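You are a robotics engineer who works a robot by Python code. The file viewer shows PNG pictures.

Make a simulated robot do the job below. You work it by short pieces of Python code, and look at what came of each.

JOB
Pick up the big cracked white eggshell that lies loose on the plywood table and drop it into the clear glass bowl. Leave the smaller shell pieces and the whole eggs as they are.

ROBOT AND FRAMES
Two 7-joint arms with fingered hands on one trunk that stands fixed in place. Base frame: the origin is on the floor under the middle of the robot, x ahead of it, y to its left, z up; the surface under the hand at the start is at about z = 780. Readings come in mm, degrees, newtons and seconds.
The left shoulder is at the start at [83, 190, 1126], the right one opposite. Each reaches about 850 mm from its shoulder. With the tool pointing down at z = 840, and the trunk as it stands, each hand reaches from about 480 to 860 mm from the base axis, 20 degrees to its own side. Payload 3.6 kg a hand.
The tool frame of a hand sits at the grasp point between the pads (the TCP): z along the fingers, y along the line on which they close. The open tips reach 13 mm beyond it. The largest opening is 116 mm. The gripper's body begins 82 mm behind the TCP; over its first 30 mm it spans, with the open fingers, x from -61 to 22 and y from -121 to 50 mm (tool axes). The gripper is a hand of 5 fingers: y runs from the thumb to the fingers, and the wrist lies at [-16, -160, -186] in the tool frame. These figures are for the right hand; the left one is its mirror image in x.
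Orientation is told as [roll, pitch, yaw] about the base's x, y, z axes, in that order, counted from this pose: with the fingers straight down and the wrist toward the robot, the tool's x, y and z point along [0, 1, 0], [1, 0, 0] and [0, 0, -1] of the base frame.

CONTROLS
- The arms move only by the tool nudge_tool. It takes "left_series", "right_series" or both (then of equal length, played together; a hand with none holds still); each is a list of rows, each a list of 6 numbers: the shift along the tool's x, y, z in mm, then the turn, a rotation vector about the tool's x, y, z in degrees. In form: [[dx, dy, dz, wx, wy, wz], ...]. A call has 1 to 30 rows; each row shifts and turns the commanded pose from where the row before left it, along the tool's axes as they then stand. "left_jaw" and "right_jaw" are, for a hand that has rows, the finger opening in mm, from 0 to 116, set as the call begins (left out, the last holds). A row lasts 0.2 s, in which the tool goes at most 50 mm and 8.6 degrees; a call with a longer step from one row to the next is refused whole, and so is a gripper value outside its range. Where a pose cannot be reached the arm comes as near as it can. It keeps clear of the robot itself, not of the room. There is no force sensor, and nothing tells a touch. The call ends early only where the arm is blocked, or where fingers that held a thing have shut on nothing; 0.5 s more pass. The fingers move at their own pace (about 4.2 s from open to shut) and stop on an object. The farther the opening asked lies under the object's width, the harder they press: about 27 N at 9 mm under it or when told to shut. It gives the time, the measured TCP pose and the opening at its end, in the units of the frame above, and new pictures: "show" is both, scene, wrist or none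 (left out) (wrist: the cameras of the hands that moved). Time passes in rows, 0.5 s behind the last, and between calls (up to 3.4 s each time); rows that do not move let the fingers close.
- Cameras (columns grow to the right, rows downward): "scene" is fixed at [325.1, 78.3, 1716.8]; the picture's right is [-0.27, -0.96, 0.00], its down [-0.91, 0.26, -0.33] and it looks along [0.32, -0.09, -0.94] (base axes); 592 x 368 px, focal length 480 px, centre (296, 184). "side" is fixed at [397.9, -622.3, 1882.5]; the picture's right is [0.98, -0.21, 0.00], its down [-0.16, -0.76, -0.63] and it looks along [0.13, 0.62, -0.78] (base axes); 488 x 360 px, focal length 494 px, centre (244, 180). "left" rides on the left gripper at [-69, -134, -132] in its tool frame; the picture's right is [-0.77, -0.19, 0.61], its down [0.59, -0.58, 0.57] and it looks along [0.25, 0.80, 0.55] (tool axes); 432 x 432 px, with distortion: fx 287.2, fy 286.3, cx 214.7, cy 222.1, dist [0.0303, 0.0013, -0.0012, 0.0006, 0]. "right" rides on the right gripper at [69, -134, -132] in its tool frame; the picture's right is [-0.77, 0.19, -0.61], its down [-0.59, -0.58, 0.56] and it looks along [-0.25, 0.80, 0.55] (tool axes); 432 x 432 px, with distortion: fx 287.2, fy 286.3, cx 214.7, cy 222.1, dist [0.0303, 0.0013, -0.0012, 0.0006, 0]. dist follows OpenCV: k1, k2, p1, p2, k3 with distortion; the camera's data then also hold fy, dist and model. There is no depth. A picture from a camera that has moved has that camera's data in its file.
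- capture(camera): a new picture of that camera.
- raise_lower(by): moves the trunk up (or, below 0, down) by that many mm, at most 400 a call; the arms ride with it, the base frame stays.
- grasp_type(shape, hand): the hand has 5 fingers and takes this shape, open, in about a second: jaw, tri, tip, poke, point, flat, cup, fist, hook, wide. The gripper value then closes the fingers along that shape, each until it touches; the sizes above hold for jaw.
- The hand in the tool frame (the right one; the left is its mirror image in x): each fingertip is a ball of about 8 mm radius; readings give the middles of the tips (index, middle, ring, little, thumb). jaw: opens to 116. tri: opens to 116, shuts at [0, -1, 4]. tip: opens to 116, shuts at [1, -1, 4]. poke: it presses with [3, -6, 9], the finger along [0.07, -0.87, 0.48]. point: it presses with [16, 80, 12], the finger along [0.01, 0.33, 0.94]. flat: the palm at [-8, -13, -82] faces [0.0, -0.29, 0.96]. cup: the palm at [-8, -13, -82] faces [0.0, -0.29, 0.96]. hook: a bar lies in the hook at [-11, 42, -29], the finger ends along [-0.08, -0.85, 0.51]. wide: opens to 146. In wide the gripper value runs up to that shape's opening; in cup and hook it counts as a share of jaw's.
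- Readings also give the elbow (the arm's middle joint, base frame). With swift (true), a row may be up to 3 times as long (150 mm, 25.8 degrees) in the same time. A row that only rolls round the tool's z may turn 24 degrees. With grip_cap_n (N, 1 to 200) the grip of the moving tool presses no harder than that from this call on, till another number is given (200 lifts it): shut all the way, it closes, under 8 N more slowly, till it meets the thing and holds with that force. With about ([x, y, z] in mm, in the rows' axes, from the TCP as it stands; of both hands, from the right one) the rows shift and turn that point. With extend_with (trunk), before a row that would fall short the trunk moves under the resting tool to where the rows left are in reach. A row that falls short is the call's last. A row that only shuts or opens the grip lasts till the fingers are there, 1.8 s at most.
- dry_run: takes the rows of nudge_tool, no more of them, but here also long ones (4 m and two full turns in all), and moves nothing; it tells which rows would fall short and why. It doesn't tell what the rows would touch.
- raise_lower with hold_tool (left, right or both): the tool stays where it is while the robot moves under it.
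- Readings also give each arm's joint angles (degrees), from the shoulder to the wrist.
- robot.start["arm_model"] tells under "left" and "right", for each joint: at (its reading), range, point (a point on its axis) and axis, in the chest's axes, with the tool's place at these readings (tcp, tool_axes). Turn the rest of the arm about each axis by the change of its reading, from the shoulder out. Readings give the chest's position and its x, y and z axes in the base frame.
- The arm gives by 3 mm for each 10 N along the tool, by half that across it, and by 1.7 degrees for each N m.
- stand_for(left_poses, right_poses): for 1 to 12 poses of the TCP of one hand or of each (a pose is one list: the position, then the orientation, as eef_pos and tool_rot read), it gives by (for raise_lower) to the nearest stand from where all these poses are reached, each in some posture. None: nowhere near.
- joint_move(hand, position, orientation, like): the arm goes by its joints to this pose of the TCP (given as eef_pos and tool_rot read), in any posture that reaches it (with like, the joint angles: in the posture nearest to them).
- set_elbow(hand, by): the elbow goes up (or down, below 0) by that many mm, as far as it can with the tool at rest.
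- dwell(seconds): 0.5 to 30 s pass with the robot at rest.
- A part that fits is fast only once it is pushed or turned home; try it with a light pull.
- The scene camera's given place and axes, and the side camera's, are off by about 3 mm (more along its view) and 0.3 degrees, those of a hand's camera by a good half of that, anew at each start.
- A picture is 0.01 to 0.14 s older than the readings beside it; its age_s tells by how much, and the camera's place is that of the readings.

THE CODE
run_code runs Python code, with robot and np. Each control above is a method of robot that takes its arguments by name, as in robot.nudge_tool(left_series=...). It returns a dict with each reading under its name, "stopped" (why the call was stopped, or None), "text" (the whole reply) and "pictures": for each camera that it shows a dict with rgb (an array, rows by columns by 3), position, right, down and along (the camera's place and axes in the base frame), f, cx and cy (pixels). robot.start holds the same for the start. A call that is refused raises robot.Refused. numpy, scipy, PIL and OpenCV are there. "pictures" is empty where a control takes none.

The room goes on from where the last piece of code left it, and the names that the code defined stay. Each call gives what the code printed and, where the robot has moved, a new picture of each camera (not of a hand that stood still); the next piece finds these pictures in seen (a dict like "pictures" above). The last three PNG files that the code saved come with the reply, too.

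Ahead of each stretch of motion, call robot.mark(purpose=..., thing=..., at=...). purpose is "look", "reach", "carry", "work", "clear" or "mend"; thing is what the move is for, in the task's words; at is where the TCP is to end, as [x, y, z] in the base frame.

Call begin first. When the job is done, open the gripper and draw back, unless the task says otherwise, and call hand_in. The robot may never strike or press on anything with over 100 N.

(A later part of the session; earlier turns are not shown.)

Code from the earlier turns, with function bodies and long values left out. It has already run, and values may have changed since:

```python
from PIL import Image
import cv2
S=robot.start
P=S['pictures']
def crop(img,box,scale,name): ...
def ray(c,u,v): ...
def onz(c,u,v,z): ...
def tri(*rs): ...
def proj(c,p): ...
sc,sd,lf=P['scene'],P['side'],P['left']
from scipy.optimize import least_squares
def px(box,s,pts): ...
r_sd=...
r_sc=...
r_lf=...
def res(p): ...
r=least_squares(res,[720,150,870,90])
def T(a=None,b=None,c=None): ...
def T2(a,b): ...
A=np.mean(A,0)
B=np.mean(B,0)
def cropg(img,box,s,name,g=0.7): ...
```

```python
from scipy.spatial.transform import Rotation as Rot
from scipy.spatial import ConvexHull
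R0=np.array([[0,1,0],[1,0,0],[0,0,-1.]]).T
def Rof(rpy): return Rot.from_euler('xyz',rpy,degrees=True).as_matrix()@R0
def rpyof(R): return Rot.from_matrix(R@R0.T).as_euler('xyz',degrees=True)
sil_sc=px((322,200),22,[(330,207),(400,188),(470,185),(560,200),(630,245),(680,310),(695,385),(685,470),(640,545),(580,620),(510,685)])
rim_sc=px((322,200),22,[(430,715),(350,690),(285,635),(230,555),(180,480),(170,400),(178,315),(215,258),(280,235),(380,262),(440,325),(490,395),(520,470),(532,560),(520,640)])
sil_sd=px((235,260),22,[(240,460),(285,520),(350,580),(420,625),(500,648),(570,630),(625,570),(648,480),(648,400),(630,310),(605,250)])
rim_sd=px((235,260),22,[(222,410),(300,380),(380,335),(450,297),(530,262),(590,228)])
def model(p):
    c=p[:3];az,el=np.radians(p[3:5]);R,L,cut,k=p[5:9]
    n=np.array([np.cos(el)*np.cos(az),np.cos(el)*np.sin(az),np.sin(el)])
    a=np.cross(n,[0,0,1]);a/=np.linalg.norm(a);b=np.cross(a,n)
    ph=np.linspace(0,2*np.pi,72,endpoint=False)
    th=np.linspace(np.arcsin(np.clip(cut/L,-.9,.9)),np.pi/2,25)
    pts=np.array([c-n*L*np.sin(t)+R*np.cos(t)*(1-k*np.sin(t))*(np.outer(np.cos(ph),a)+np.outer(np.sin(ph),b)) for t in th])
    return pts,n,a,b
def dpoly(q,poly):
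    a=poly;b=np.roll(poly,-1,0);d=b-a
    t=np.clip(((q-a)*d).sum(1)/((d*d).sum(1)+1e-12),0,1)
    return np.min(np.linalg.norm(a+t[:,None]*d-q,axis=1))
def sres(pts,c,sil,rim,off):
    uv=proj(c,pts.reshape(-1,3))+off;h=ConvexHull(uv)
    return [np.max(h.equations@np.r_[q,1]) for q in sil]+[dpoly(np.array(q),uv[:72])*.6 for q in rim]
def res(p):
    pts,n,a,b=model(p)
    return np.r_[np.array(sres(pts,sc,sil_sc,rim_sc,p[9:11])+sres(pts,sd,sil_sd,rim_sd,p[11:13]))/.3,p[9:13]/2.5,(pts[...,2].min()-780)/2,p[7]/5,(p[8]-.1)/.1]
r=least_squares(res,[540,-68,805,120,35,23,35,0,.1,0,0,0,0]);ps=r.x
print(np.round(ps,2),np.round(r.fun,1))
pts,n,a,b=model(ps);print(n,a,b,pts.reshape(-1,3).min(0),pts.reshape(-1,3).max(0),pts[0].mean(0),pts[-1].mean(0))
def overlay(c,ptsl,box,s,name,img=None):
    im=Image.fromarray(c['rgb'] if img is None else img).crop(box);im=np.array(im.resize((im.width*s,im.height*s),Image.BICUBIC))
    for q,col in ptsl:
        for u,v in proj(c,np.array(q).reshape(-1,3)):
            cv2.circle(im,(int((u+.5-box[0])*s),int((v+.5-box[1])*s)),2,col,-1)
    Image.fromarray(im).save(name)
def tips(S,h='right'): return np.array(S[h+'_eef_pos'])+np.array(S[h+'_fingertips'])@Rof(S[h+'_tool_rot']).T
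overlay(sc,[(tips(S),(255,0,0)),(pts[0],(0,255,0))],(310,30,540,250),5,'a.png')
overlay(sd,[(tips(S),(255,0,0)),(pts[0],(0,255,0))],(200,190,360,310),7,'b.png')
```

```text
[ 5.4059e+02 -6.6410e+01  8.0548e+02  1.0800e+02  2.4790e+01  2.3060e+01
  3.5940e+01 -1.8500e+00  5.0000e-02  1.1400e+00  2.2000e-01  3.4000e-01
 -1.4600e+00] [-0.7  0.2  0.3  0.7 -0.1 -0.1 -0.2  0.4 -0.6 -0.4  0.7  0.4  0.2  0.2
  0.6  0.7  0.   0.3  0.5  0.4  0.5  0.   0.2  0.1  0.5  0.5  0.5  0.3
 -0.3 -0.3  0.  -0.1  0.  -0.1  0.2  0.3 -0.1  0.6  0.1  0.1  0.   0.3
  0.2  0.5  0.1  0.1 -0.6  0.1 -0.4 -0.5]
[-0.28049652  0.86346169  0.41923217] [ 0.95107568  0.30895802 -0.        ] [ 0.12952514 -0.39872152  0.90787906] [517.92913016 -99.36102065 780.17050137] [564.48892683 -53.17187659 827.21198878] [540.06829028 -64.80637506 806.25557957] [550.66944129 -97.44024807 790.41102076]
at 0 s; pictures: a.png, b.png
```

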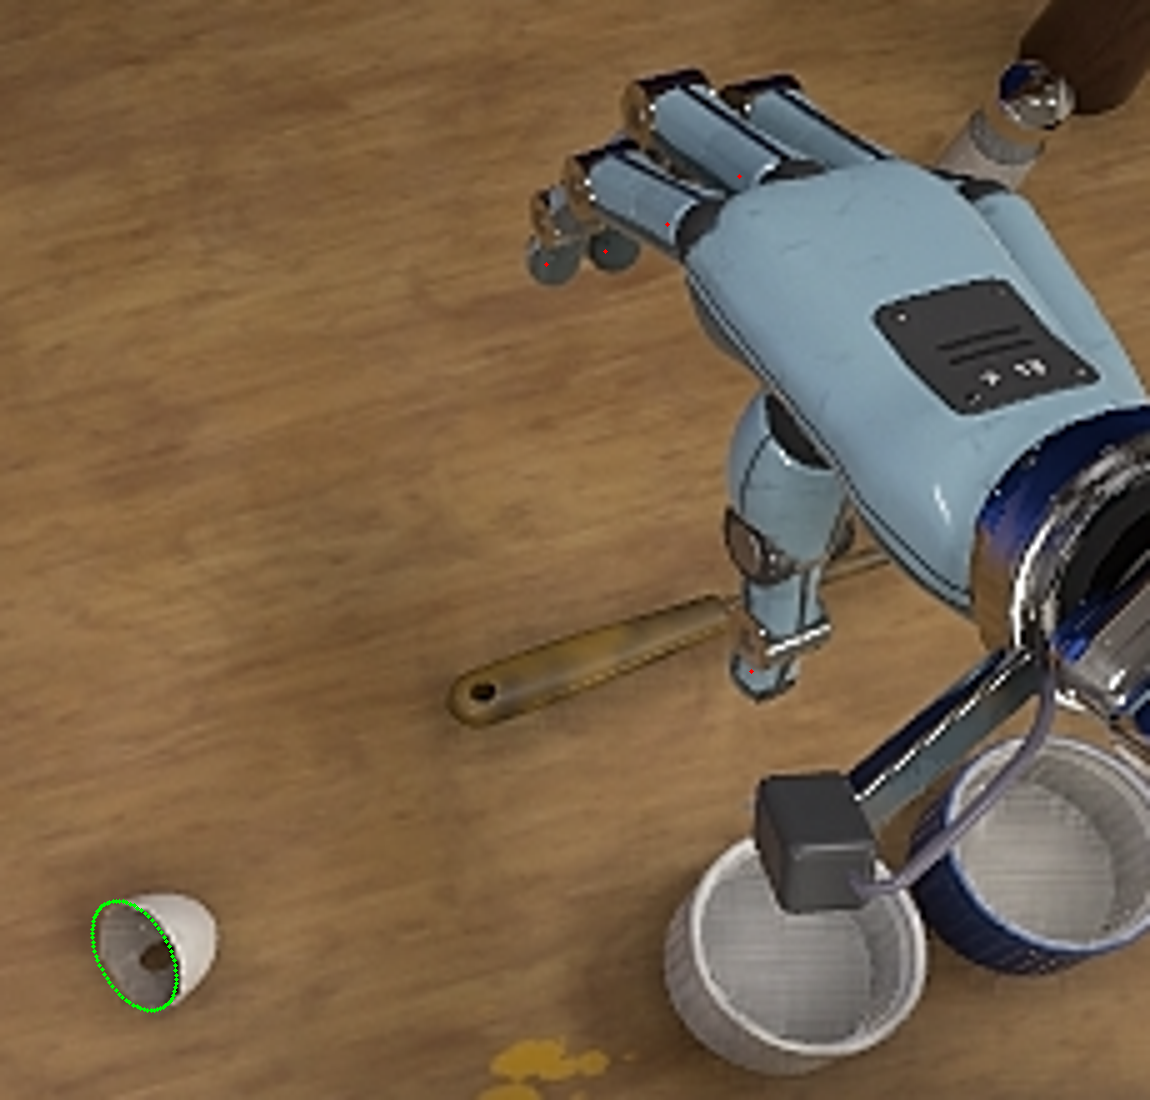

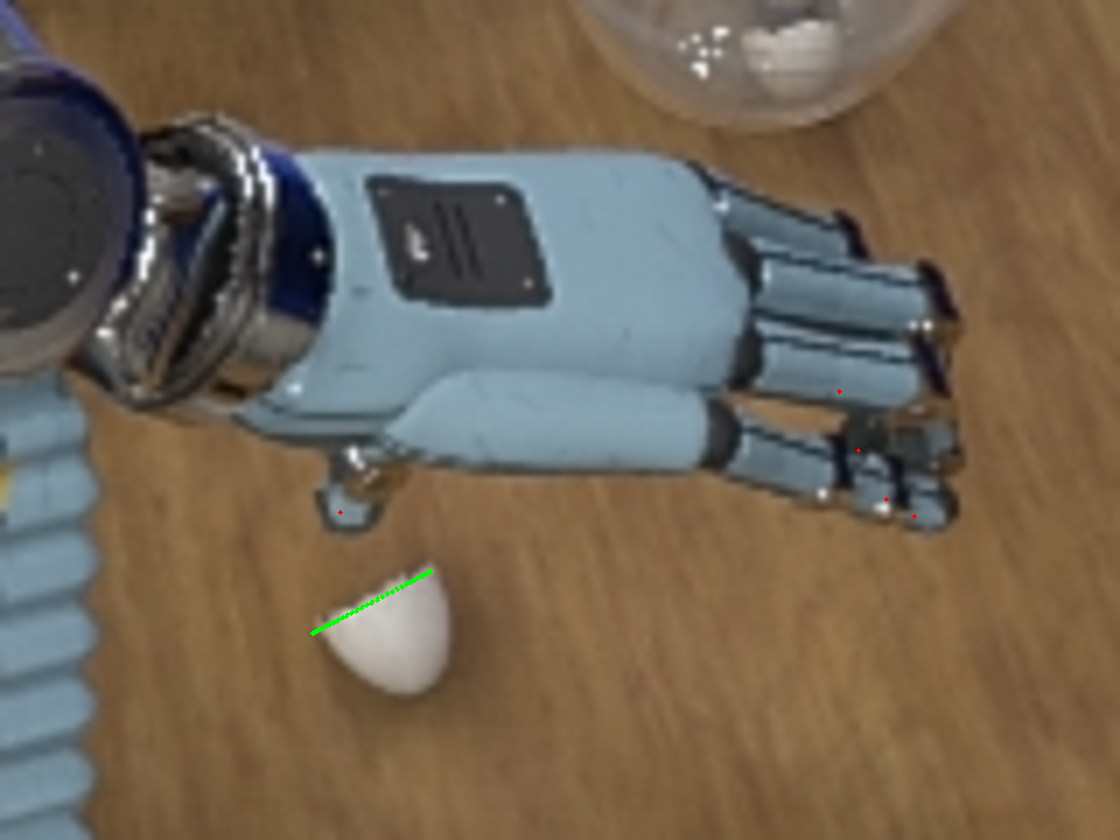

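```python
from scipy.spatial.transform import Slerp
from scipy.interpolate import PchipInterpolator, CubicSpline
cmd=[np.array(S['right_eef_pos'],float),Rof(S['right_tool_rot'])]
def rows_from(poses,start=None):
    p,R=start or cmd; rows=[]
    for q,Q in poses:
        rows.append([float(x) for x in np.r_[R.T@(q-p),Rot.from_matrix(R.T@Q).as_rotvec(degrees=True)]]);p,R=q,Q
    return rows
def ease(n,r=.25):
    t=(np.arange(n)+.5)/n; v=np.minimum(1,np.minimum(t,1-t)/r); return np.cumsum(v)/v.sum()
def bez(ctrl,R1,n,start=None):
    p,R=start or cmd; C=np.array([p]+[np.array(c,float) for c in ctrl])
    from scipy.special import comb
    m=len(C)-1;t=np.linspace(0,1,400)
    X=sum(comb(m,i)*np.outer(t**i*(1-t)**(m-i),C[i]) for i in range(m+1))
    s=np.r_[0,np.cumsum(np.linalg.norm(np.diff(X,axis=0),axis=1))];s/=s[-1]
    sl=Slerp([0,1],Rot.from_matrix([R,R1]))
    return [(np.array([np.interp(e,s,X[:,k]) for k in range(3)]),sl(min(e,1)).as_matrix()) for e in ease(n)]
Rg=Rof([0,0,18])
path=bez([[548,-90,1020],[543.5,-75,865]],Rg,11)
rows=rows_from(path+[(np.array([543.5,-75,805]),Rg)])
print(np.round(rows,1))
d=robot.dry_run(right_series=rows);print(d)
for rpy in ([0,0,45],[0,20,45],[0,20,60],[0,25,75],[0,15,90]):
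    rr=rows_from([(np.array([543.5,-75,805]),Rg),(np.array([560,-50,920]),Rg),(np.array([710,130,920]),Rof(rpy)),(np.array([712,160,830]),Rof(rpy))])
    print(rpy,np.round(Rof(rpy)@[-16,-160,-186]),robot.dry_run(right_series=rr)['text'])
```

```text
[[ 4.7 -0.7  4.4  0.   0.  -0.4]
 [13.6 -1.9 13.5  0.   0.  -1.2]
 [21.2 -2.6 23.9  0.   0.  -2. ]
 [21.1 -1.9 28.2  0.   0.  -2.2]
 [18.4 -1.1 30.1  0.   0.  -2.2]
 [15.4 -0.4 31.7  0.   0.  -2.2]
 [12.4  0.  33.   0.   0.  -2.2]
 [ 9.4  0.2 34.   0.   0.  -2.2]
 [ 6.1  0.2 31.5  0.   0.  -2. ]
 [ 2.6  0.1 19.1  0.   0.  -1.2]
 [ 0.7  0.   6.4  0.   0.  -0.4]
 [ 0.   0.  60.   0.   0.   0. ]]
{'stopped': None, 'text': 'every row is in reach\nright fingertips at the last pose, as now bent (base frame): [[603.0, -46.0, 799.0], [609.0, -64.0, 799.0], [614.0, -81.0, 804.0], [619.0, -96.0, 824.0], [479.0, -96.0, 800.0]]', 'every row is in reach': '', 'right fingertips at the last pose, as now bent (base frame)': [[603.0, -46.0, 799.0], [609.0, -64.0, 799.0], [614.0, -81.0, 804.0], [619.0, -96.0, 824.0], [479.0, -96.0, 800.0]], 'pictures': {}}
[0, 0, 45] [-102. -124.  186.] every row is in reach
right fingertips at the last pose, as now bent (base frame): [[752.0, 213.0, 824.0], [765.0, 200.0, 824.0], [778.0, 187.0, 829.0], [789.0, 176.0, 849.0], [664.0, 113.0, 825.0]]
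[0, 20, 45] [-50. -73. 230.] right hand would fall short: row 3, 4 (row 3: the arm is stretched; short by 16.0 mm and 2.0 degrees; the last pose is in reach with the trunk moved by -150.0 mm; with extend_with the robot looks for a place from which the rows are in reach)
right fingertips at the last pose, as now bent (base frame): [[748.0, 209.0, 802.0], [761.0, 196.0, 802.0], [775.0, 184.0, 806.0], [791.0, 178.0, 825.0], [666.0, 115.0, 848.0]]
[0, 20, 60] [-30. -83. 230.] right hand would fall short: row 3, 4 (row 3: the arm is stretched; short by 25.0 mm and 5.0 degrees; the last pose is in reach with the trunk moved by -200.0 mm; with extend_with the robot looks for a place from which the rows are in reach)
right fingertips at the last pose, as now bent (base frame): [[734.0, 217.0, 802.0], [750.0, 207.0, 802.0], [767.0, 200.0, 806.0], [784.0, 198.0, 825.0], [679.0, 105.0, 848.0]]
[0, 25, 75] [ -2. -68. 236.] right hand would fall short: row 3, 4 (row 3: the arm is stretched; short by 43.0 mm and 12.0 degrees; no clear posture reaches the last pose from here; with extend_with the robot looks for a place from which the rows are in reach)
right fingertips at the last pose, as now bent (base frame): [[718.0, 218.0, 797.0], [736.0, 213.0, 797.0], [754.0, 211.0, 801.0], [772.0, 215.0, 819.0], [695.0, 100.0, 854.0]]
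[0, 15, 90] [  16. -106.  221.] right hand would fall short: row 3, 4 (row 3: the arm is stretched; short by 44.0 mm and 13.0 degrees; no clear posture reaches the last pose from here; with extend_with the robot looks for a place from which the rows are in reach)
right fingertips at the last pose, as now bent (base frame): [[702.0, 223.0, 807.0], [721.0, 223.0, 807.0], [739.0, 224.0, 812.0], [755.0, 229.0, 831.0], [712.0, 94.0, 842.0]]
at 0 s; pictures: scene, side
```

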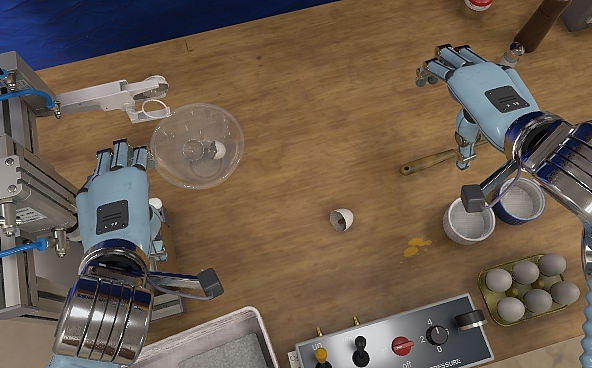

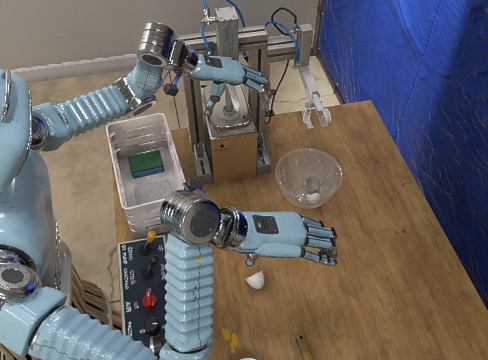

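```python
def go(path,**k):
    global cmd
    r=robot.nudge_tool(right_series=rows_from(path),**k)
    cmd=[path[-1][0].copy(),path[-1][1].copy()]
    print(r['text']);return r
robot.mark(purpose='reach',thing='big cracked white eggshell',at=[543.5,-75,805])
r=robot.grasp_type(shape='tri',hand='right');print(r['text'])
path=bez([[548,-90,1020],[543.5,-75,860]],Rg,11)
r1=go(path,right_jaw=76)
```

```text
time_s: 0.9
left_eef_pos: [557.9, 217.3, 1094.2]
left_tool_rot: [0.0, 0.0, 0.0]
left_gripper_width: 116.0
left_shape: jaw
left_fingertips: [[-9.2, 66.2, 4.9], [9.5, 65.8, 5.1], [27.9, 65.7, 0.1], [44.3, 66.3, -19.9], [0.5, -67.7, 4.4]]
left_joint angles: [61.2, 48.8, -0.2, 119.5, 46.3, -115.0, 36.1]
left_elbow: [319.1, 376.9, 1040.7]
right_eef_pos: [564.1, -199.2, 1120.8]
right_tool_rot: [0.0, 0.0, 0.0]
right_gripper_width: 106.7
right_shape: tri
right_fingertips: [[9.5, 66.1, 5.1], [-10.2, 65.6, 5.0], [-26.9, -26.0, -47.9], [-37.7, -28.4, -51.3], [-0.3, -67.3, 3.8]]
right_joint angles: [68.3, 52.0, -6.8, 116.2, 50.2, -113.6, 41.0]
right_elbow: [326.9, -379.1, 1080.0]
trunk travel left (down, up): [-314.0, 449.0]
chest position: [44.7, 0.6, 1122.0]
chest axes: [[0.9891, 0.0001, -0.1472], [-0.0001, 1.0, 0.0], [0.1472, 0.0, 0.9891]]
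time_s: 3.9
left_eef_pos: [558.0, 217.6, 1094.3]
left_tool_rot: [0.0, 0.0, 0.0]
left_gripper_width: 116.0
left_shape: jaw
left_fingertips: [[-9.2, 66.2, 4.9], [9.5, 65.8, 5.1], [27.9, 65.7, 0.1], [44.3, 66.3, -19.9], [0.5, -67.7, 4.4]]
left_joint angles: [61.4, 48.9, -0.2, 119.4, 46.4, -115.0, 36.0]
left_elbow: [319.1, 376.9, 1040.7]
right_eef_pos: [542.6, -75.2, 859.5]
right_tool_rot: [0.2, 0.0, 18.2]
right_gripper_width: 75.7
right_shape: tri
right_fingertips: [[9.0, 46.3, 4.4], [-9.5, 46.0, 4.8], [-24.9, -27.2, -51.0], [-36.0, -29.7, -59.2], [-0.1, -47.7, 5.4]]
right_joint angles: [44.5, 49.1, -37.8, 124.9, 29.7, -75.9, 48.1]
right_elbow: [265.1, -387.1, 964.7]
right joints allow a turn about the tool's z of: [40.0, -120.0]
trunk travel left (down, up): [-314.0, 449.0]
chest position: [44.8, 0.6, 1121.5]
chest axes: [[0.989, -0.0001, -0.1477], [0.0, 1.0, 0.0], [0.1477, 0.0, 0.989]]
at 4 s; pictures: scene, right, side
```

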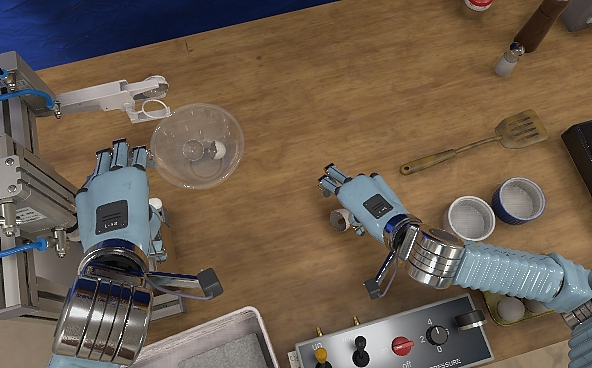

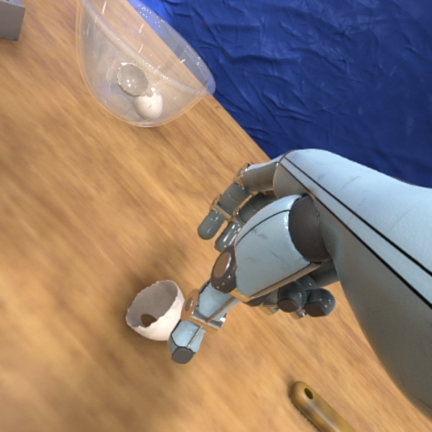

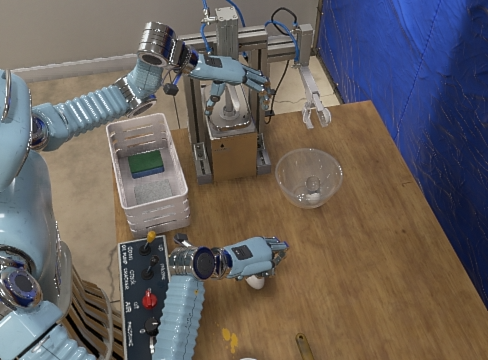

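```python
V1=dict(seen);rc=V1['right'];print({k:v for k,v in rc.items() if k!='rgb'})
overlay(rc,[(tips(r1),(255,0,0)),(pts[0],(0,255,0)),(pts[::4,::6],(0,0,255))],(110,190,260,380),6,'a.png')
crop(rc['rgb'],(115,270,195,350),12,'b.png')
crop(rc['rgb'],(60,0,230,140),7,'c.png')
```

```text
{'position': array([394.7, -51.7, 991.2]), 'right': array([ 0.4155, -0.6732,  0.6117]), 'down': array([-0.3623, -0.7393, -0.5676]), 'along': array([ 0.8343,  0.0142, -0.5511]), 'f': 287.2, 'cx': 214.7, 'cy': 222.1, 'fy': 286.3, 'dist': array([ 0.0303,  0.0013, -0.0012,  0.0006,  0.    ]), 'model': 'radial', 'age_s': 0.036}
at 4 s; pictures: a.png, b.png, c.png
```

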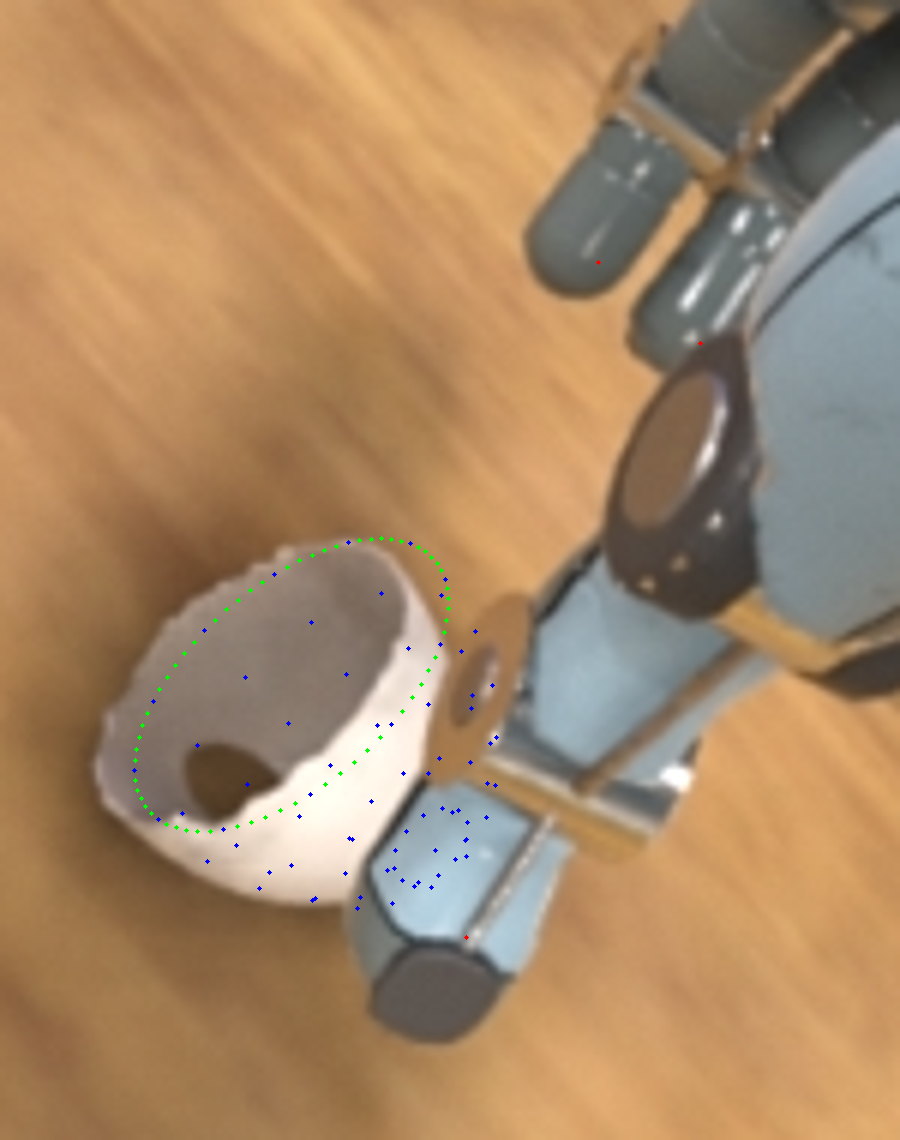

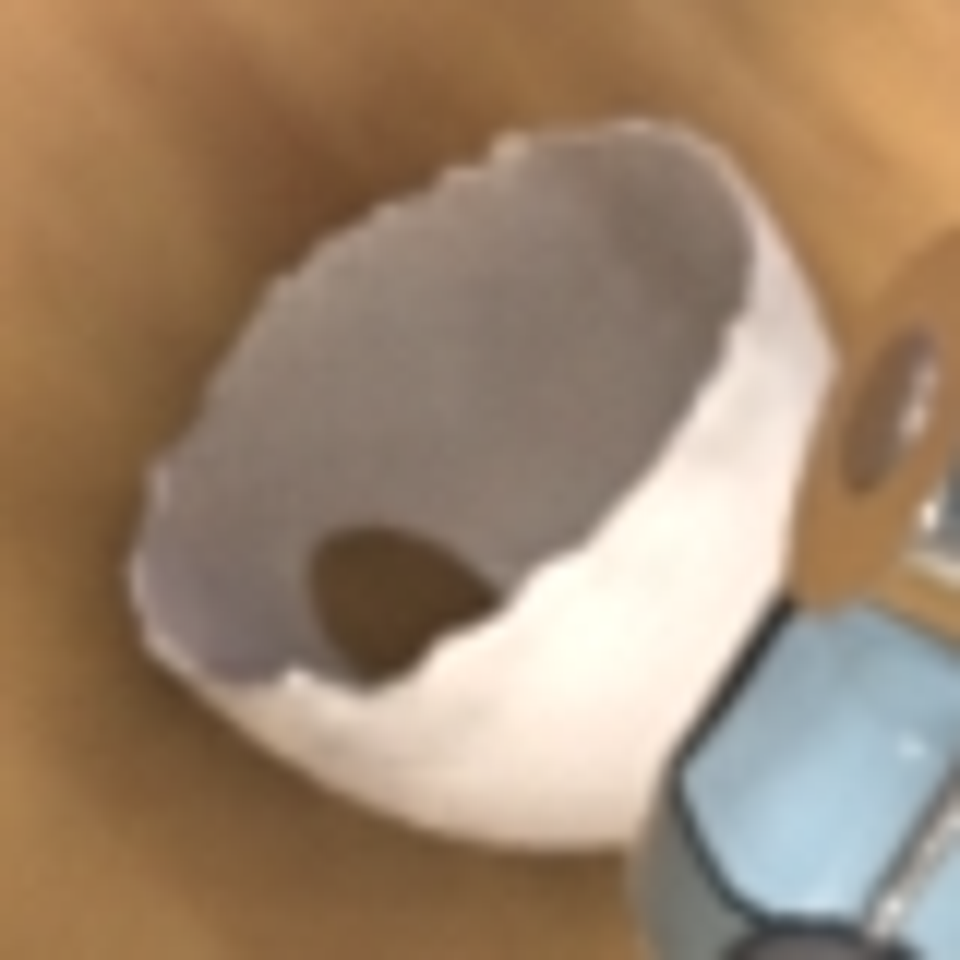

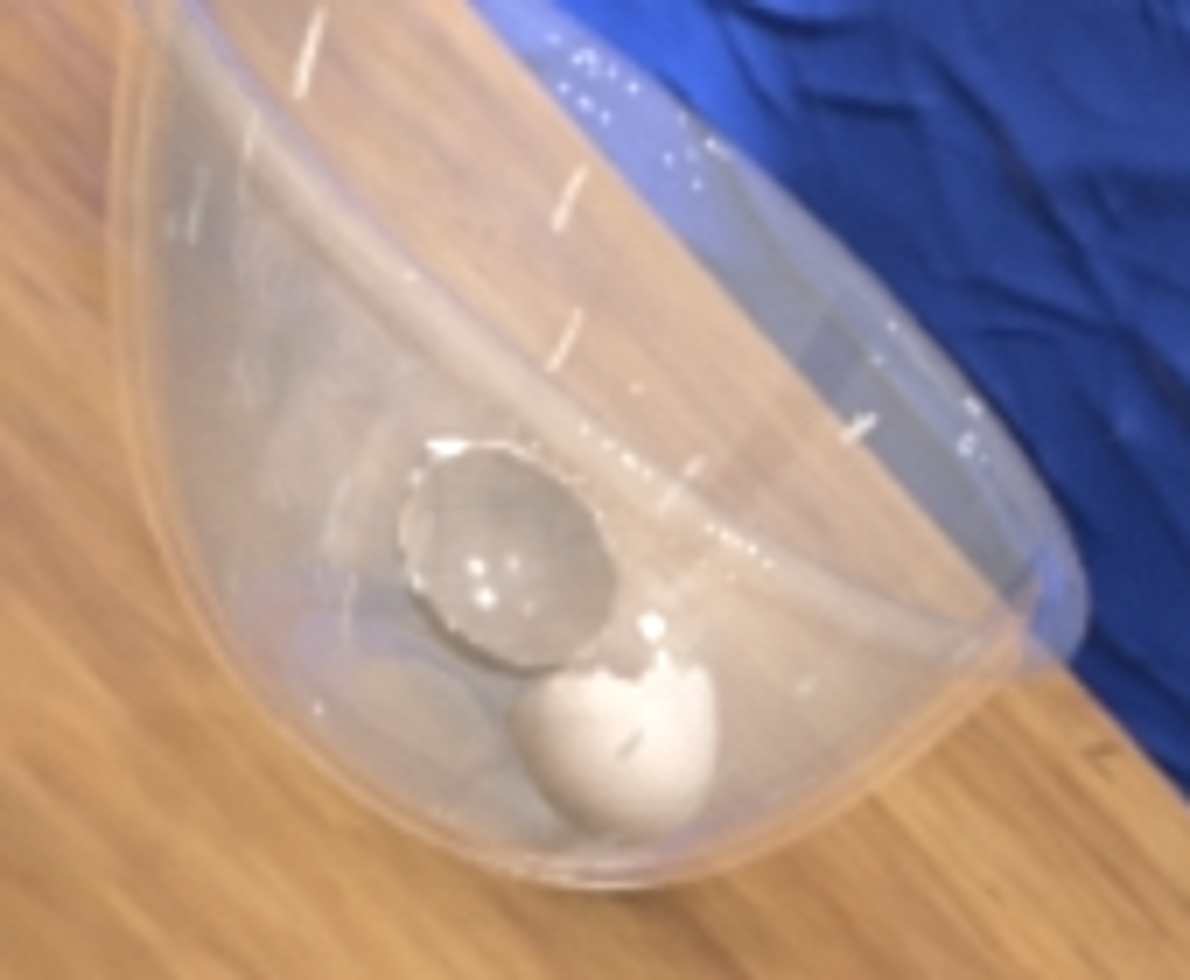

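```python
rim_rc=px((115,270),12,[(130,570),(155,470),(210,380),(280,285),(380,212),(500,145),(630,120),(705,150),(752,240),(735,325),(690,420),(590,535),(510,600),(440,645),(370,690),(240,688),(160,650)])
sil_rc=px((115,270),12,[(240,730),(320,780),(420,828),(520,850),(610,850),(780,250),(820,325)])
def res(p):
    pts,n,a,b=model(p)
    return np.r_[np.array(sres(pts,sc,sil_sc,rim_sc,p[9:11])+sres(pts,sd,sil_sd,rim_sd,p[11:13]))/.3,np.array(sres(pts,rc,sil_rc,rim_rc,p[13:15]))/.5,
      (p[9:13]-[1.4,0,1.3,-.5])/1.0,(p[13:15]-[-3.5,-2])/1.2,(pts[...,2].min()-780)/2,p[7]/5,(p[8]-.1)/.1]
r=least_squares(res,np.r_[ps[:13],-5,-1]);ps2=r.x
np.set_printoptions(suppress=True,precision=2,linewidth=150)
print(ps2,np.round(r.fun,1))
pts,n,a,b=model(ps2);print(n,a,b,pts.reshape(-1,3).min(0),pts.reshape(-1,3).max(0),pts[0].mean(0),pts[-1].mean(0))
for s in (0,5,10,15): print(s,ps2[:3]-n*s)
crop(V1['scene']['rgb'],(300,150,592,368),5,'a.png')
print('eggs',onz(sc,525,272,830),onz(sc,565,293,830),onz(sc,510,310,830))
```

```text
[539.86 -65.63 803.48 108.19  24.98  22.82  35.73  -2.04   0.04   1.61  -0.54   0.77  -1.51  -4.04  -1.04] [-0.4  0.4  0.5  0.8 -0.1 -0.  -0.1  0.6 -0.5 -0.1  1.   0.6  0.4  0.1  0.4  0.9  0.2  0.   0.2  0.2  0.7  0.1  0.2  0.   0.4  0.4  0.8  0.5 -0.1
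 -0.2 -0.  -0.2 -0.  -0.   0.3  0.5  0.3  0.8  0.1  0.1  0.   0.2  0.1  0.  -0.6 -0.2 -0.2  0.1 -0.7  0.1  0.3  0.   0.4  0.4  0.5  0.3  0.3  0.8
  0.1  0.2  0.1  0.2  0.2  0.1  1.3  0.7  0.3  0.2 -0.5 -0.5 -1.  -0.5  0.8 -0.9 -0.4 -0.6]
[-0.28  0.86  0.42] [ 0.95  0.31 -0.  ] [ 0.13 -0.4   0.91] [517.39 -98.34 778.29] [563.61 -52.27 825.04] [539.28 -63.87 804.34] [549.97 -96.4  788.39]
0 [539.86 -65.63 803.48]
5 [541.28 -69.94 801.36]
10 [542.69 -74.24 799.25]
15 [544.11 -78.55 797.14]
eggs [ 346.36 -365.91  830.  ] [ 291.67 -419.52  830.  ] [ 291.38 -311.08  830.  ]
at 4 s; pictures: a.png
```

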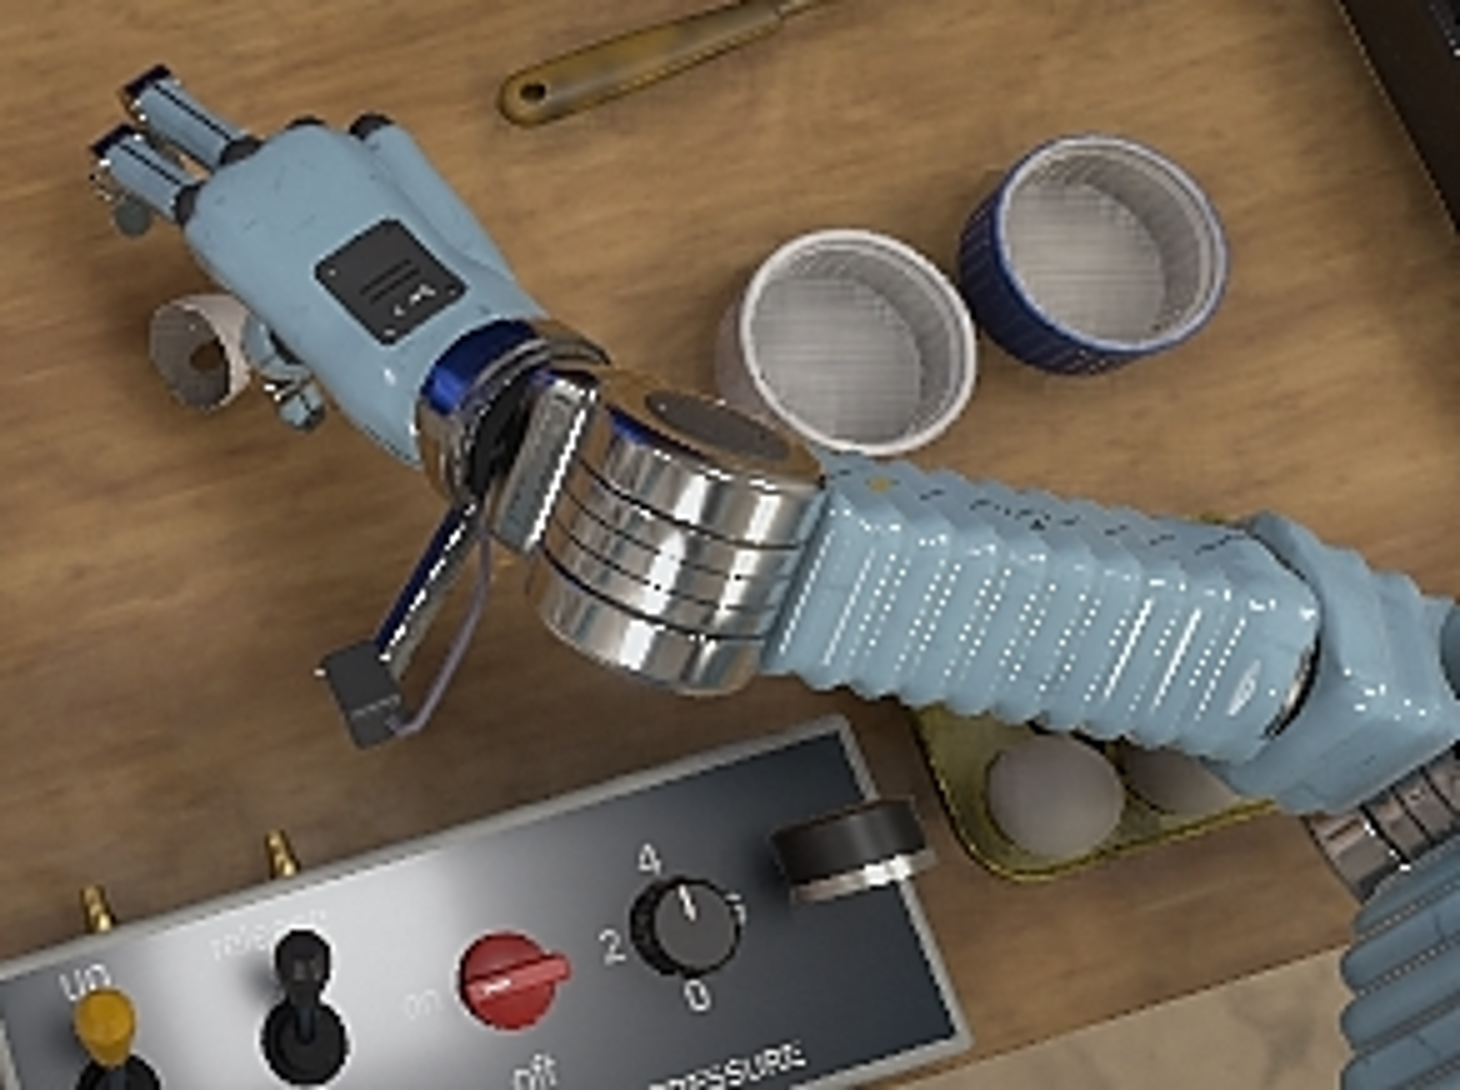

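```python
G=np.array([542.8,-73,804])
robot.mark(purpose='reach',thing='big cracked white eggshell',at=G.tolist())
r2=go(bez([[542.8,-73,835],G],Rg,5),right_jaw=64)
```

```text
time_s: 5.3
left_eef_pos: [558.0, 217.6, 1094.3]
left_tool_rot: [0.0, 0.0, 0.0]
left_gripper_width: 116.0
left_shape: jaw
left_fingertips: [[-9.2, 66.2, 4.9], [9.5, 65.8, 5.1], [27.9, 65.7, 0.1], [44.3, 66.3, -19.9], [0.5, -67.7, 4.4]]
left_joint angles: [61.4, 48.9, -0.2, 119.4, 46.4, -115.0, 36.0]
left_elbow: [319.1, 376.9, 1040.7]
right_eef_pos: [541.9, -74.1, 803.8]
right_tool_rot: [0.2, -0.1, 18.1]
right_gripper_width: 64.3
right_shape: tri
right_fingertips: [[8.7, 40.9, 2.8], [-10.1, 40.2, 4.1], [-24.9, -27.2, -51.0], [-36.0, -29.7, -59.2], [-0.3, -41.5, 5.5]]
right_joint angles: [39.0, 46.5, -41.2, 120.9, 22.3, -69.4, 47.7]
right_elbow: [245.7, -380.9, 934.7]
right joints allow a turn about the tool's z of: [50.0, -110.0]
trunk travel left (down, up): [-314.0, 449.0]
chest position: [44.8, 0.7, 1121.5]
chest axes: [[0.989, 0.0, -0.1477], [0.0, 1.0, -0.0001], [0.1477, 0.0001, 0.989]]
at 5 s; pictures: scene, right, side
```

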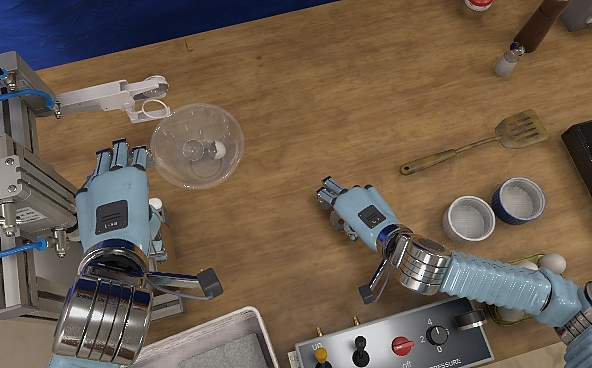

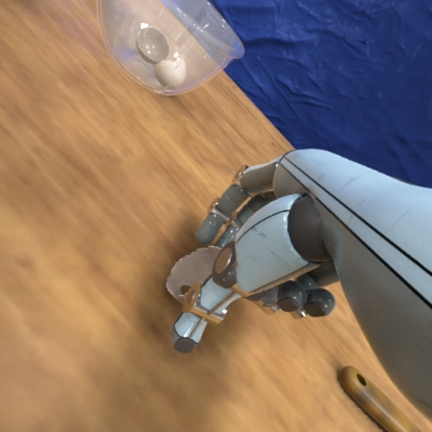

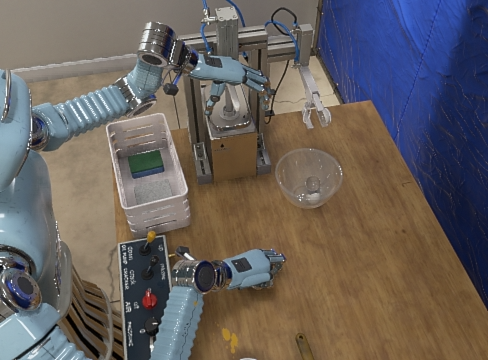

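```python
V2=dict(seen);rc2=dict(V2['right']);rc2['cx']-=4;rc2['cy']-=1.2
Rm=Rof(r2['right_tool_rot']);pm=np.array(r2['right_eef_pos'])
line=[pm+Rm@[9,y,4] for y in range(22,42,2)]+[pm+Rm@[0,-y,5] for y in range(22,42,2)]+[pm+Rm@[-10,y,4] for y in range(18,42,2)]
overlay(rc2,[(line,(255,0,0)),(pts[0],(0,255,0)),(pts[::4,::6],(0,0,255))],(140,190,290,370),6,'a.png')
print(Rm.T@(ps2[:3]-pm),Rm.T@n)
```

```text
[8.68 0.69 0.36] [ 0.91 -0.   -0.42]
at 5 s; pictures: a.png
```

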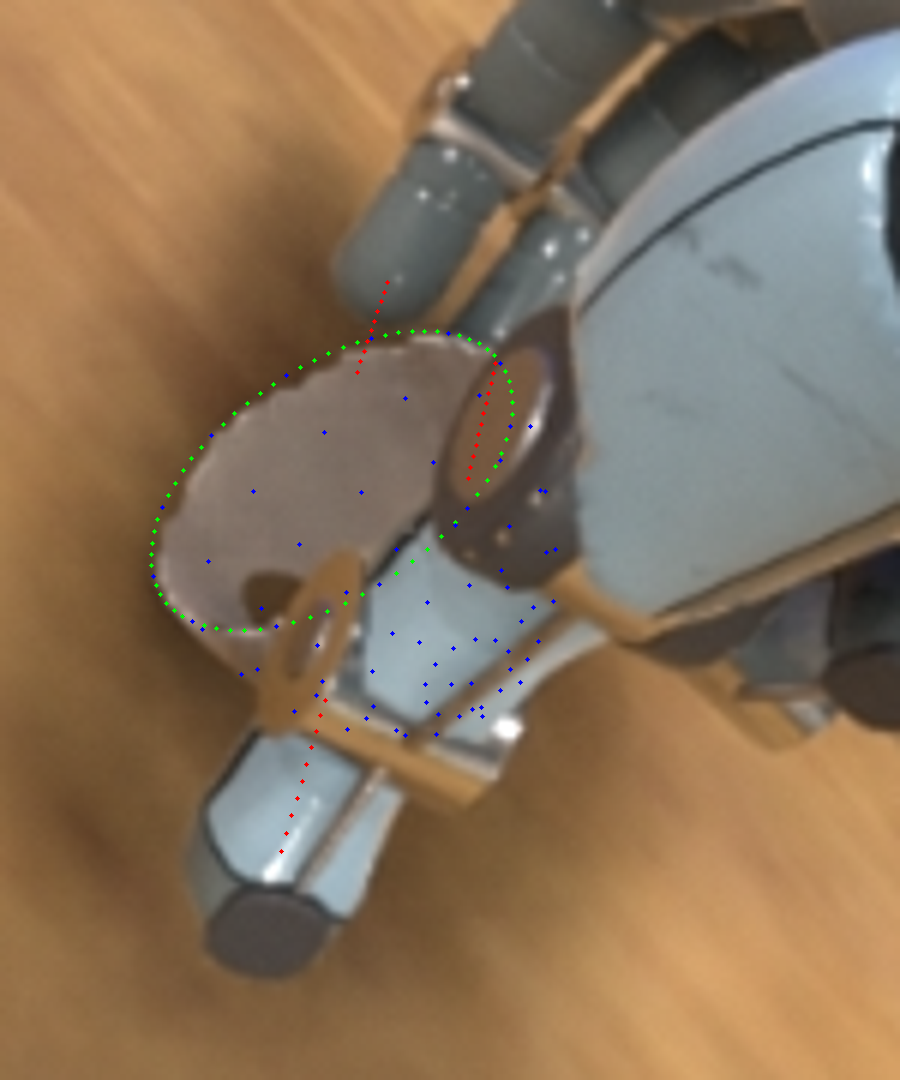

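```python
robot.mark(purpose='reach',thing='big cracked white eggshell',at=G.tolist())
r3=robot.nudge_tool(right_series=[[0,0,0,0,0,0]],right_jaw=0,grip_cap_n=2,show='wrist');print(r3['text'])
crop(r3['pictures']['right']['rgb'],(140,190,290,370),6,'a.png')
```

```text
time_s: 7.0
left_eef_pos: [558.0, 217.6, 1094.3]
left_tool_rot: [0.0, 0.0, 0.0]
left_gripper_width: 116.0
left_shape: jaw
left_fingertips: [[-9.2, 66.2, 4.9], [9.5, 65.8, 5.1], [27.9, 65.7, 0.1], [44.3, 66.3, -19.9], [0.5, -67.7, 4.4]]
left_joint angles: [61.4, 48.9, -0.2, 119.4, 46.4, -115.0, 36.0]
left_elbow: [319.1, 376.9, 1040.7]
right_eef_pos: [541.2, -72.9, 804.2]
right_tool_rot: [0.2, -0.1, 18.1]
right_gripper_width: 45.3
right_shape: tri
right_fingertips: [[9.4, 28.6, 5.7], [-9.2, 26.2, 5.8], [-25.8, -26.9, -54.0], [-36.8, -27.4, -63.0], [-0.1, -31.8, 3.8]]
right_joint angles: [39.0, 46.5, -41.2, 121.0, 22.3, -69.4, 47.8]
right_elbow: [245.7, -380.9, 934.7]
right joints allow a turn about the tool's z of: [50.0, -110.0]
trunk travel left (down, up): [-314.0, 449.0]
chest position: [44.8, 0.7, 1121.5]
chest axes: [[0.989, 0.0, -0.1476], [0.0, 1.0, -0.0001], [0.1476, 0.0001, 0.989]]
at 7 s; pictures: scene, right, side, a.png
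```

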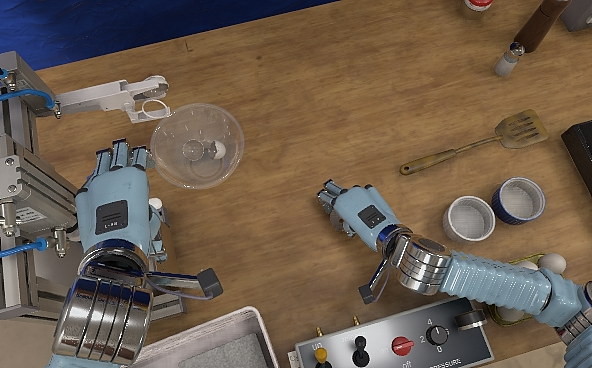

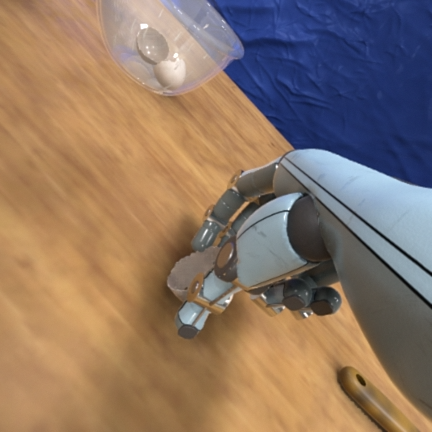

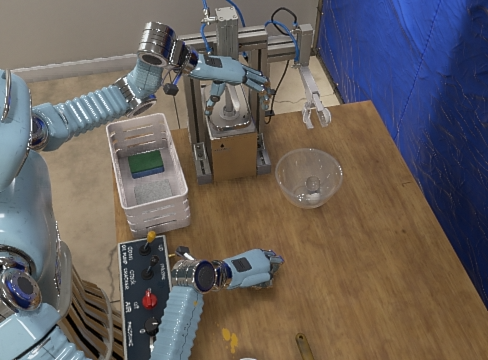

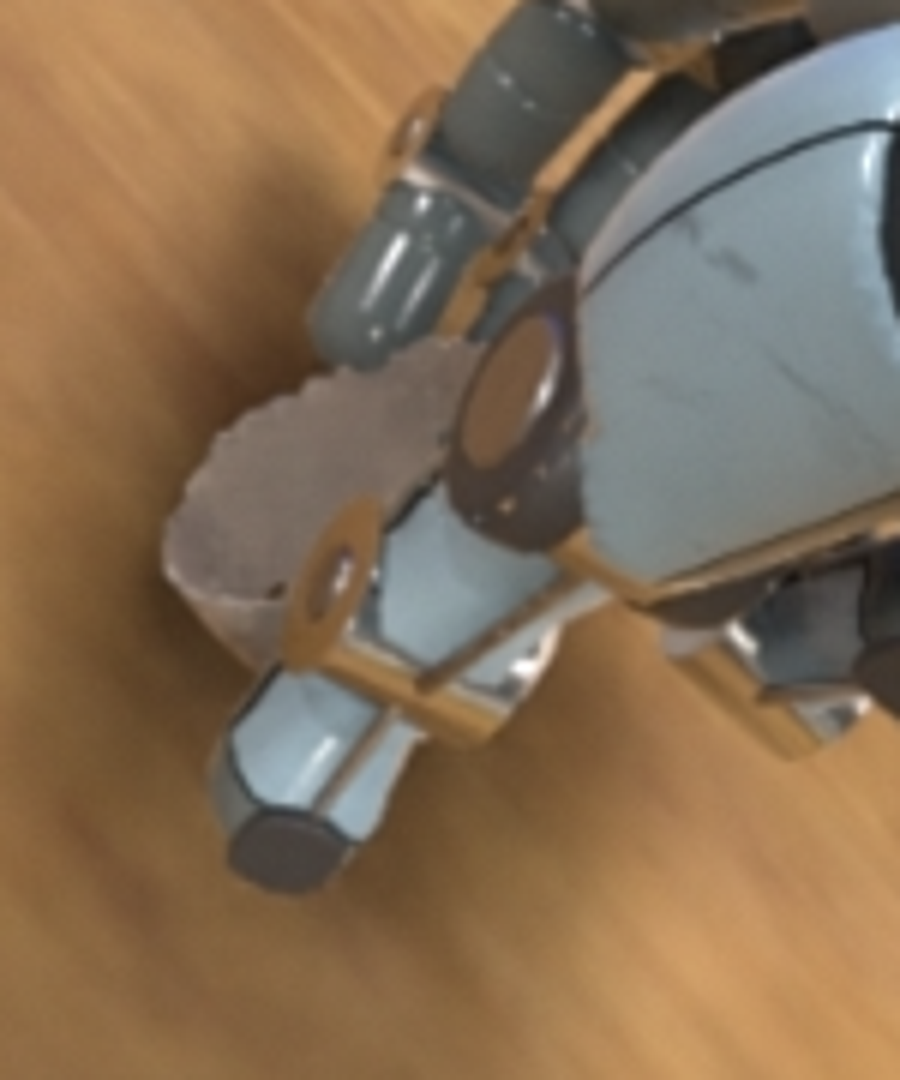

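```python
V3=dict(seen)
def corr(c,du,dv):
    c=dict(c);c['cx']+=du;c['cy']+=dv;return c
rc1=corr(V1['right'],-3,-1);rc3=corr(V3['right'],-3,-1);scc=corr(sc,1.6,-.5);sdc=corr(sd,.8,-1.5)
s_rc1=px((60,0),7,[(120,20),(107,200),(120,420),(165,580),(250,715),(380,825),(500,875),(620,890),(750,862),(880,785),(980,700),(1075,655),(1090,600),(1050,490),(950,350),(820,225),(680,100),(570,20)])
s_sd=r_sd[:7]+px((255,80),7,[(560,795),(470,875),(380,900),(280,865),(200,780)])
s_lf=r_lf[:8]+px((170,130),5,[(1005,660),(950,755),(860,808),(760,823),(600,795),(490,730)])
def bowlpts(p):
    x,y,zt,R,rb,zb,e,lip=p[:8]
    ph=np.linspace(0,2*np.pi,72,endpoint=False);t=np.linspace(0,1,16)*e
    rr=rb+(R-lip-rb)*np.sin(t)/np.sin(e);zz=zb+(zt-5-zb)*(1-np.cos(t))/(1-np.cos(e))
    rr=np.r_[rr,R,R,R-2];zz=np.r_[zz,zt-5,zt-1.5,zt]
    return np.array([np.c_[x+r_*np.cos(ph),y+r_*np.sin(ph),np.full(72,z_)] for r_,z_ in zip(rr,zz)]),rr,zz
def res(p):
    q=bowlpts(p)[0]
    return np.r_[np.array(sres(q,scc,r_sc,[],p[8:10])+sres(q,sdc,s_sd,[],p[10:12])+sres(q,lf,s_lf,[],p[12:14])+sres(q,rc1,s_rc1,[],p[14:16]))/.4,p[8:16]/1.3,(p[5]-780)/1.5,(p[4]-30)/8,(p[7]-2)/2]
r=least_squares(res,[740,159,881,89,30,780,1.3,2]+[0]*8);pb=r.x;print(pb,np.round(r.fun,1))
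bq,brr,bzz=bowlpts(pb);print(brr,bzz)
print('p1',tri(ray(sdc,*px((255,80),7,[(405,725)])[0]),ray(scc,*px((120,70),7,[(514,558)])[0]),ray(rc1,*px((60,0),7,[(510,555)])[0])))
print('p2',tri(ray(sdc,*px((255,80),7,[(405,822)])[0]),ray(scc,*px((120,70),7,[(678,562)])[0]),ray(rc1,*px((60,0),7,[(620,730)])[0])))
def seg(a,b,r,n=5): return [(np.array(a)*(1-t)+np.array(b)*t,r) for t in np.linspace(0,1,n)]
def hand(o=0):
    H=seg([13,-27,-88],[7,-36-o*.4,-52],14)+seg([7,-36-o*.4,-52],[2,-36-o*.8,-20],12)+seg([2,-36-o*.8,-20],[0,-32-o,4],9.5)
    H+=seg([12,39,-78],[10,42+o*.4,-33],10)+seg([10,42+o*.4,-33],[9,29+o,6],9)+seg([-10,43,-77],[-10,47+o*.4,-32],10)+seg([-10,47+o*.4,-32],[-9,27+o,6],9)
    H+=seg([-32,39,-78],[-30,22,-36],10)+seg([-30,22,-36],[-26,-27,-52],10)+seg([-52,30,-80],[-46,12,-40],10)+seg([-46,12,-40],[-37,-27,-60],10)
    for x in (8,-20,-46): H+=seg([x,35,-79],[x,-60,-106],16)
    H+=seg([-20,-85,-125],[-16,-160,-186],40)+[(np.array([-16,-201,-223]),60),(np.array([75,-145,-142]),25)]
    return np.array([h[0] for h in H]),np.array([h[1] for h in H])
Hc,Hr=hand()
Rm=Rof(r3['right_tool_rot']);pm=np.array(r3['right_eef_pos'])
overlay(rc3,[(pm+Hc@Rm.T,(255,0,0)),(bq[::3,::2],(0,255,0))],(80,0,360,360),3,'a.png')
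overlay(corr(V3['scene'],1.6,-.5),[(pm+Hc@Rm.T,(255,0,0)),(bq[-1],(0,255,0))],(140,90,470,320),4,'b.png')
```

```text
[734.55 161.27 885.54  87.61  25.1  780.33   1.28   3.26   0.71  -1.87   2.4    1.43  -0.42  -1.52   1.56   1.04] [ 1.9  1.3 -1.4  0.5 -0.9 -1.5  1.5  2.7 -2.1 -0.  -0.9 -1.5  2.7 -0.1 -1.  -0.3 -0.9 -1.2 -0.   0.9  0.4  0.1 -3.  -1.9 -0.6 -1.2 -0.   0.1 -1.
 -1.4 -0.7 -1.3  1.   0.9 -1.7 -2.7  0.1  0.  -1.4  2.1  2.4  1.8  0.8  0.  -1.4 -0.8  0.9  0.  -3.3  4.6  1.9  1.4  2.4 -0.3 -0.1 -1.7  0.5 -1.4
  1.8  1.1 -0.3 -1.2  1.2  0.8  0.2 -0.6  0.6]
[25.1  30.36 35.59 40.74 45.77 50.66 55.36 59.84 64.07 68.02 71.66 74.96 77.9  80.45 82.61 84.35 87.61 87.61 85.61] [780.33 780.84 782.37 784.91 788.43 792.92 798.34 804.64 811.8  819.75 828.43 837.79 847.76 858.25 869.21 880.54 880.54 884.04 885.54]
p1 (array([763.04, 176.45, 809.89]), [np.float64(3.3), np.float64(1.5), np.float64(2.3)])
p2 (array([749.18, 130.68, 808.88]), [np.float64(3.0), np.float64(1.3), np.float64(2.2)])
at 7 s; pictures: a.png, b.png
```

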